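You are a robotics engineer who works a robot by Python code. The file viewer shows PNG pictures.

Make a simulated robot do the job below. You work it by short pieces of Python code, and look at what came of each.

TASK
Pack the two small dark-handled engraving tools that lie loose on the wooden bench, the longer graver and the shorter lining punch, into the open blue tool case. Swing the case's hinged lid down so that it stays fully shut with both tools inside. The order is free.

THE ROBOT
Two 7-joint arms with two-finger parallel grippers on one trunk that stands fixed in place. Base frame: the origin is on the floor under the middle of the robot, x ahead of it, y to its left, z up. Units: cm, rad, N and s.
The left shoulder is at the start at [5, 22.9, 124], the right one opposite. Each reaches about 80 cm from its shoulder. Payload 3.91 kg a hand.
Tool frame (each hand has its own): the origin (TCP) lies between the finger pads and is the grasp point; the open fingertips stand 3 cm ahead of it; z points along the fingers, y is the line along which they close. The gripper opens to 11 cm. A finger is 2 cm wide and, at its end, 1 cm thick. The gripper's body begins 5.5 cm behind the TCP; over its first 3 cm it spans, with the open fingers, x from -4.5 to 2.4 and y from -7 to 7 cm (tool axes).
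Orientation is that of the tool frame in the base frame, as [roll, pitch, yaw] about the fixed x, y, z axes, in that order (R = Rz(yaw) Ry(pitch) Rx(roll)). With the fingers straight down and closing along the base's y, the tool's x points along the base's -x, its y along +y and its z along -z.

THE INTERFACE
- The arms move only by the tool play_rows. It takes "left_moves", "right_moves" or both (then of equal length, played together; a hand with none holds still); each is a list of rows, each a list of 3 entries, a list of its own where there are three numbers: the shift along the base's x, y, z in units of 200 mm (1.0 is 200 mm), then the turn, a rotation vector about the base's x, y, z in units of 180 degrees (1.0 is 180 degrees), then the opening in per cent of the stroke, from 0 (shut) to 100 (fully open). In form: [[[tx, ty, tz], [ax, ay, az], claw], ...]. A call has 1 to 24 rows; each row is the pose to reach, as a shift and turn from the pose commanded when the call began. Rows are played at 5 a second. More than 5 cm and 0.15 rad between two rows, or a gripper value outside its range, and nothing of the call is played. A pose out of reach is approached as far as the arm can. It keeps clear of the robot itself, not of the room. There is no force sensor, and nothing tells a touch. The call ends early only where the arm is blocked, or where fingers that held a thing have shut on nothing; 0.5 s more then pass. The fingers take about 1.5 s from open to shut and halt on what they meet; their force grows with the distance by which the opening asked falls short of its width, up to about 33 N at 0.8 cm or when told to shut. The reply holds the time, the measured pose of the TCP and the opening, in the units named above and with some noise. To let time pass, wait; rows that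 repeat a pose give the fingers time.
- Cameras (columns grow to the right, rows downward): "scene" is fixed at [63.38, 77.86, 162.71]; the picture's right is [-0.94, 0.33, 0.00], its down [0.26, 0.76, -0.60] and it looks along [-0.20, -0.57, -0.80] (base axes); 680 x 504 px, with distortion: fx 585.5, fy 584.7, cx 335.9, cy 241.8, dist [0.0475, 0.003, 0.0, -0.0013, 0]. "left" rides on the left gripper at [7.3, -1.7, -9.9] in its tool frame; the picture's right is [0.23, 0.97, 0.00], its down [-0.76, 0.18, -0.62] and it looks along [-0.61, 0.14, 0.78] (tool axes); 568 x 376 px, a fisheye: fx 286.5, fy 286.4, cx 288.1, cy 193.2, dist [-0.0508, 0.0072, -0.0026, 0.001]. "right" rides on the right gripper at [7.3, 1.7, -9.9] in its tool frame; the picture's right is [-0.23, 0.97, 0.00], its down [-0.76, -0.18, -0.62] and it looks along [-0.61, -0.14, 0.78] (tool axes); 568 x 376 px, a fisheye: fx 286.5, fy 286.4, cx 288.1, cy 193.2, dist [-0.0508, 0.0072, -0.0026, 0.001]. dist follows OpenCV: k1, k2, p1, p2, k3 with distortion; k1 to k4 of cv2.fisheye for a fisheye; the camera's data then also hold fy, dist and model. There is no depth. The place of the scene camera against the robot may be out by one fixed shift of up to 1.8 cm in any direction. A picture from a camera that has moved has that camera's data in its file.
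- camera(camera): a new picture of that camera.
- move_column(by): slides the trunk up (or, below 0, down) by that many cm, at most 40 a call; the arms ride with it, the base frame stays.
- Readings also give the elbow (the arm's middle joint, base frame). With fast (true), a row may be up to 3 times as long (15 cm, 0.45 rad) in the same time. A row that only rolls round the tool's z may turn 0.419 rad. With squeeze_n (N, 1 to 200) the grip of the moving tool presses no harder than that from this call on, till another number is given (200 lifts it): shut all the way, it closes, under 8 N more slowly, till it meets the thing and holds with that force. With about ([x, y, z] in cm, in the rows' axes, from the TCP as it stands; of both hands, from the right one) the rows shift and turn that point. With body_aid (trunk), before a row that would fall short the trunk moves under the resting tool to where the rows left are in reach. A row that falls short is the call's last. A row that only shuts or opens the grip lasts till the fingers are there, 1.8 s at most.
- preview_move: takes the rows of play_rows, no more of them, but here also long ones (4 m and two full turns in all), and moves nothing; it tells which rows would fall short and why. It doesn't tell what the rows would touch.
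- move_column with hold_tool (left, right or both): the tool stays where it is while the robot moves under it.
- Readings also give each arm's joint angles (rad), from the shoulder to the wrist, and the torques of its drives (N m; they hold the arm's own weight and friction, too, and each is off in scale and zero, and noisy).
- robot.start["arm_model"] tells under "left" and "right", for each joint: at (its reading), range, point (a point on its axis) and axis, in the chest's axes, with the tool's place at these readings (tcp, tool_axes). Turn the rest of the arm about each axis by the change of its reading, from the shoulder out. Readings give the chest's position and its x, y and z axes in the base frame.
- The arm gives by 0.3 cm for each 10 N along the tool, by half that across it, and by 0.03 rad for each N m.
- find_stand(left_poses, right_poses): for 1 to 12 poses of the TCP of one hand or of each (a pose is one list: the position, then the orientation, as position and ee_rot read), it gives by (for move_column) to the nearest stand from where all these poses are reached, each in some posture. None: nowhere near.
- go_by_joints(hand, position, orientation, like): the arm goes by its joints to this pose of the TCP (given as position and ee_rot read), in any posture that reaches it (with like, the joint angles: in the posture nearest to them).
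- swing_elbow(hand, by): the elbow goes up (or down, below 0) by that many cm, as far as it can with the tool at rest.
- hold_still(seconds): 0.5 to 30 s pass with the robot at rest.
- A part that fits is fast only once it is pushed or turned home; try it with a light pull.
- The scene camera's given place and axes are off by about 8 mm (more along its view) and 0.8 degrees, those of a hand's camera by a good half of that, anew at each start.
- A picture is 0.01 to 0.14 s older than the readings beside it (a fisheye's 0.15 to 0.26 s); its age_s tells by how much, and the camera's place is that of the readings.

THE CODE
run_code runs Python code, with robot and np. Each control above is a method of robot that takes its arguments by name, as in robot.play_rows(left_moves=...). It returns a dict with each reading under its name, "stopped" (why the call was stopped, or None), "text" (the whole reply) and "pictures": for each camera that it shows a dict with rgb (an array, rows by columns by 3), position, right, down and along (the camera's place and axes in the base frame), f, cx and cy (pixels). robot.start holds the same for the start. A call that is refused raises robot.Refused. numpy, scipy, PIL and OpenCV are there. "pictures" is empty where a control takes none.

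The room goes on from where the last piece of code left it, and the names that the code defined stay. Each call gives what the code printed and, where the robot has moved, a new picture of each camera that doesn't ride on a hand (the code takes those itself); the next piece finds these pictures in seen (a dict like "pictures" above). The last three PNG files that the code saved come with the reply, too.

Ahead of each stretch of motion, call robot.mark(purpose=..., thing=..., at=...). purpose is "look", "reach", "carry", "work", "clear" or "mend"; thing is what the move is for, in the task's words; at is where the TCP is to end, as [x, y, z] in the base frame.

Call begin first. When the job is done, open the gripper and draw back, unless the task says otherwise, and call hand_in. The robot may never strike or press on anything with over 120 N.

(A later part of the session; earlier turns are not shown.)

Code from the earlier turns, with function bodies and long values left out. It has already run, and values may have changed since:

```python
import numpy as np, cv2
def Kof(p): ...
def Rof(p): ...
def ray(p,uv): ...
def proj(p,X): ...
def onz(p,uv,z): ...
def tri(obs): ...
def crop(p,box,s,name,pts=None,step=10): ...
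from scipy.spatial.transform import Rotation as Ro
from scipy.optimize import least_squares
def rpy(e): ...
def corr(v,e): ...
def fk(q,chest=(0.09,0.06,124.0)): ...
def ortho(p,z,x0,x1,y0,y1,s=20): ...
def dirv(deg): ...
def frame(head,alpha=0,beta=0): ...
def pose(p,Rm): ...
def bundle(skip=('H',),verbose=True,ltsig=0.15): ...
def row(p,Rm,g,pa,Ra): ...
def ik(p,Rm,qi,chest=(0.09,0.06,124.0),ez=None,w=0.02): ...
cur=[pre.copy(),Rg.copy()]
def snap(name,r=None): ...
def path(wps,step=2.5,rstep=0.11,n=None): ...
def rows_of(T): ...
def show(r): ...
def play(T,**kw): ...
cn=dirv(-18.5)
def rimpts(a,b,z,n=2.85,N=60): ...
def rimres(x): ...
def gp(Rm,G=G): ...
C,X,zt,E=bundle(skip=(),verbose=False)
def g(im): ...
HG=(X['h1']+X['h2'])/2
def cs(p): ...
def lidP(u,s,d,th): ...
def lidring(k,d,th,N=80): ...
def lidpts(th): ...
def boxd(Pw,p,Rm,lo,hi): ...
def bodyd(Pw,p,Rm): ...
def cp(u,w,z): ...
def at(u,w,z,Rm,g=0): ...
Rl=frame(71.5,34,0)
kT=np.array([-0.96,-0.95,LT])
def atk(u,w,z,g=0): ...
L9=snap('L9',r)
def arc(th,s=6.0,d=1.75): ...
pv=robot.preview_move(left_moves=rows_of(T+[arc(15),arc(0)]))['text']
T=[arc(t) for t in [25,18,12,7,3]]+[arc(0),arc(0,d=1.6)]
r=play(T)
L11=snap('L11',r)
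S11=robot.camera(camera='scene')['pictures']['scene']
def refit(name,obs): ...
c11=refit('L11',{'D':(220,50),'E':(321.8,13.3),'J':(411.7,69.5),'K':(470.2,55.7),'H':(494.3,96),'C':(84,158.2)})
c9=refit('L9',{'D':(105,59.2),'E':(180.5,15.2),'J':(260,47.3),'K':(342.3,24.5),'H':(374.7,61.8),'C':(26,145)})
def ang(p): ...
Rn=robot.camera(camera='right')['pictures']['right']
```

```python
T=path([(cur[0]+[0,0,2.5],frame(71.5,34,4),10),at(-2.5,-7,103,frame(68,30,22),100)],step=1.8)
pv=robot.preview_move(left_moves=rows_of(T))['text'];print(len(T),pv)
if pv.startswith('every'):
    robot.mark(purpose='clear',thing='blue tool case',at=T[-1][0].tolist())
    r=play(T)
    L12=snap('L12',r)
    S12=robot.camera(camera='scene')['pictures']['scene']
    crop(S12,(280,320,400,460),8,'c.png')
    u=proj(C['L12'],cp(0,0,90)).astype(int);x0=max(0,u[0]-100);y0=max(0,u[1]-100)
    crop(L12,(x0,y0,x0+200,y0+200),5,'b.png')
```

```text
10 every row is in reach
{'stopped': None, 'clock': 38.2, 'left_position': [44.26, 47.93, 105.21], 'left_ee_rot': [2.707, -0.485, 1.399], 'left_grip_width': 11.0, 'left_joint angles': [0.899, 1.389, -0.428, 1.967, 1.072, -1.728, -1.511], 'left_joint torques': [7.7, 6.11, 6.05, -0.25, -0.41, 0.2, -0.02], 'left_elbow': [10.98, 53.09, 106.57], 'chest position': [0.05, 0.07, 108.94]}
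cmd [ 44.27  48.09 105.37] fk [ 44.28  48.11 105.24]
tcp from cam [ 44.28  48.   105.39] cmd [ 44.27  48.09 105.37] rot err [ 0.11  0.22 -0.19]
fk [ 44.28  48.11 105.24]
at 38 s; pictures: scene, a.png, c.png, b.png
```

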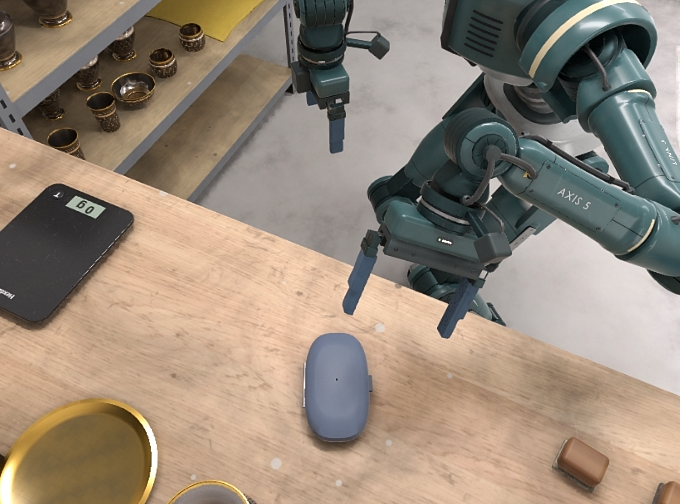

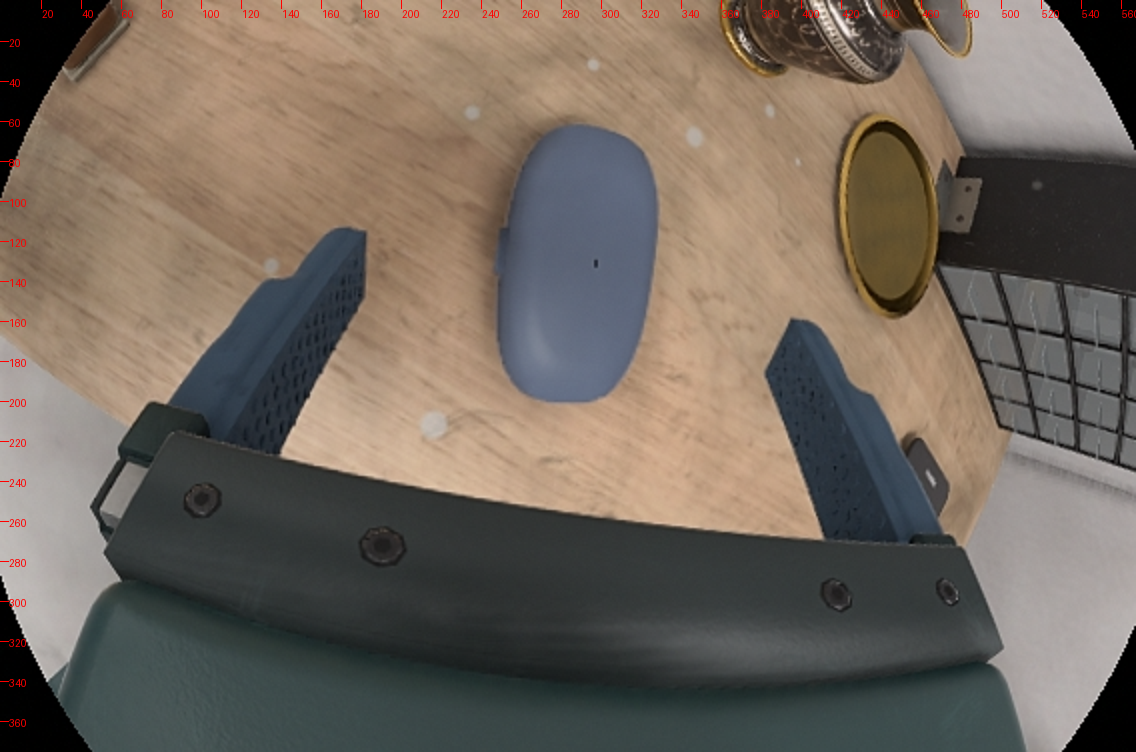

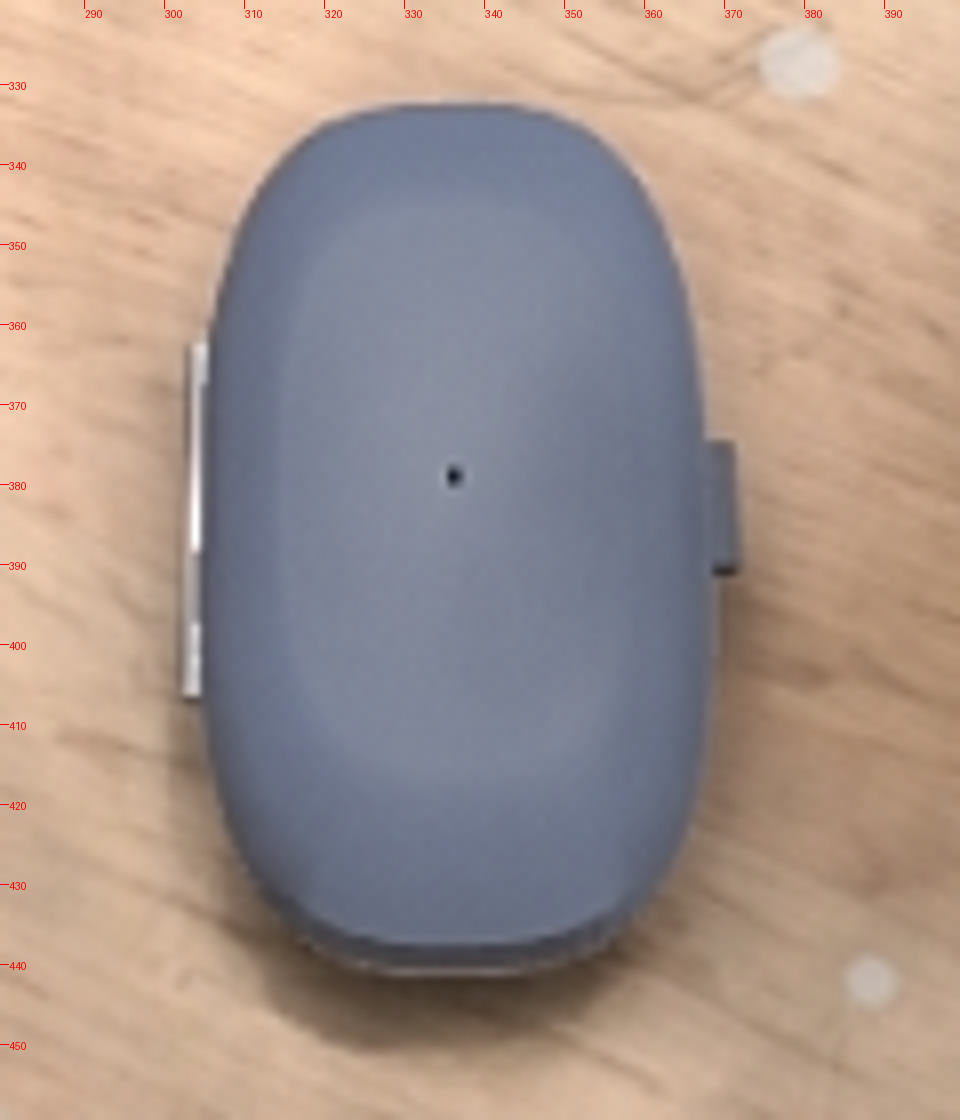

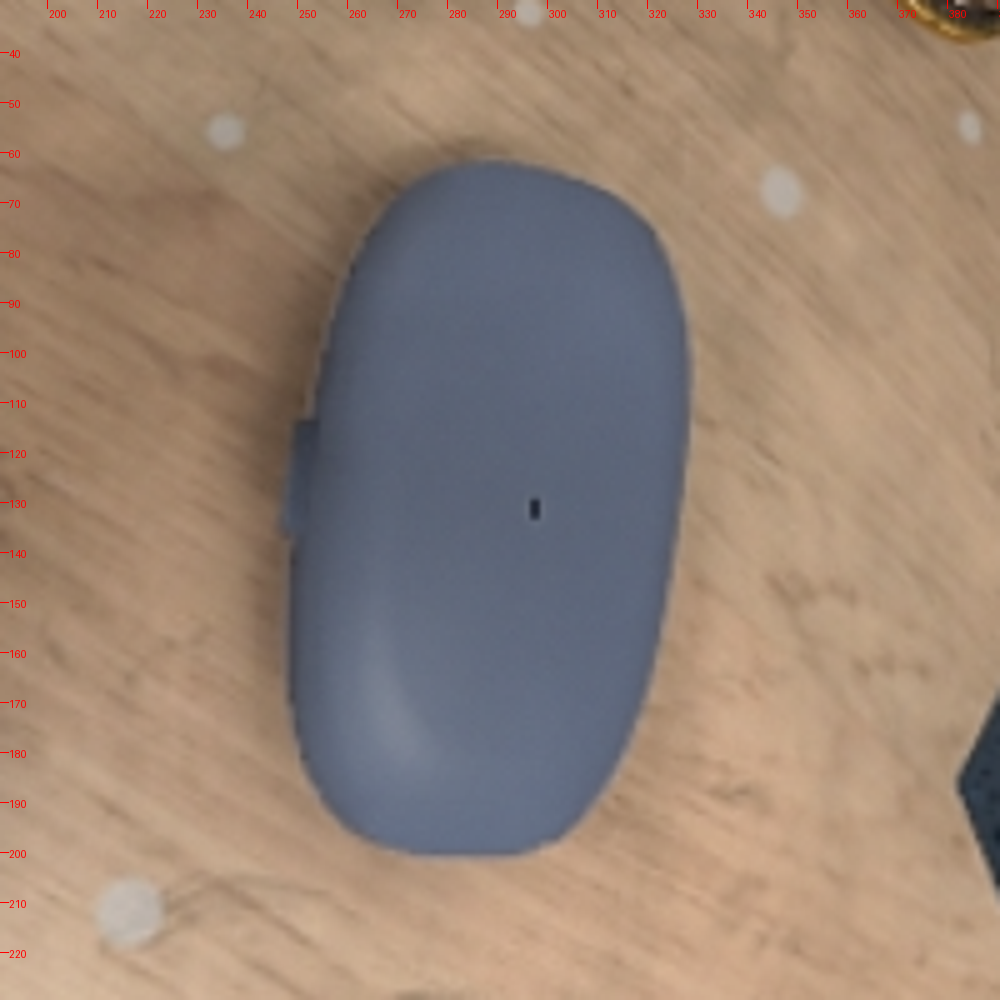

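Request:
hand_in()

```text
Handed in.
```

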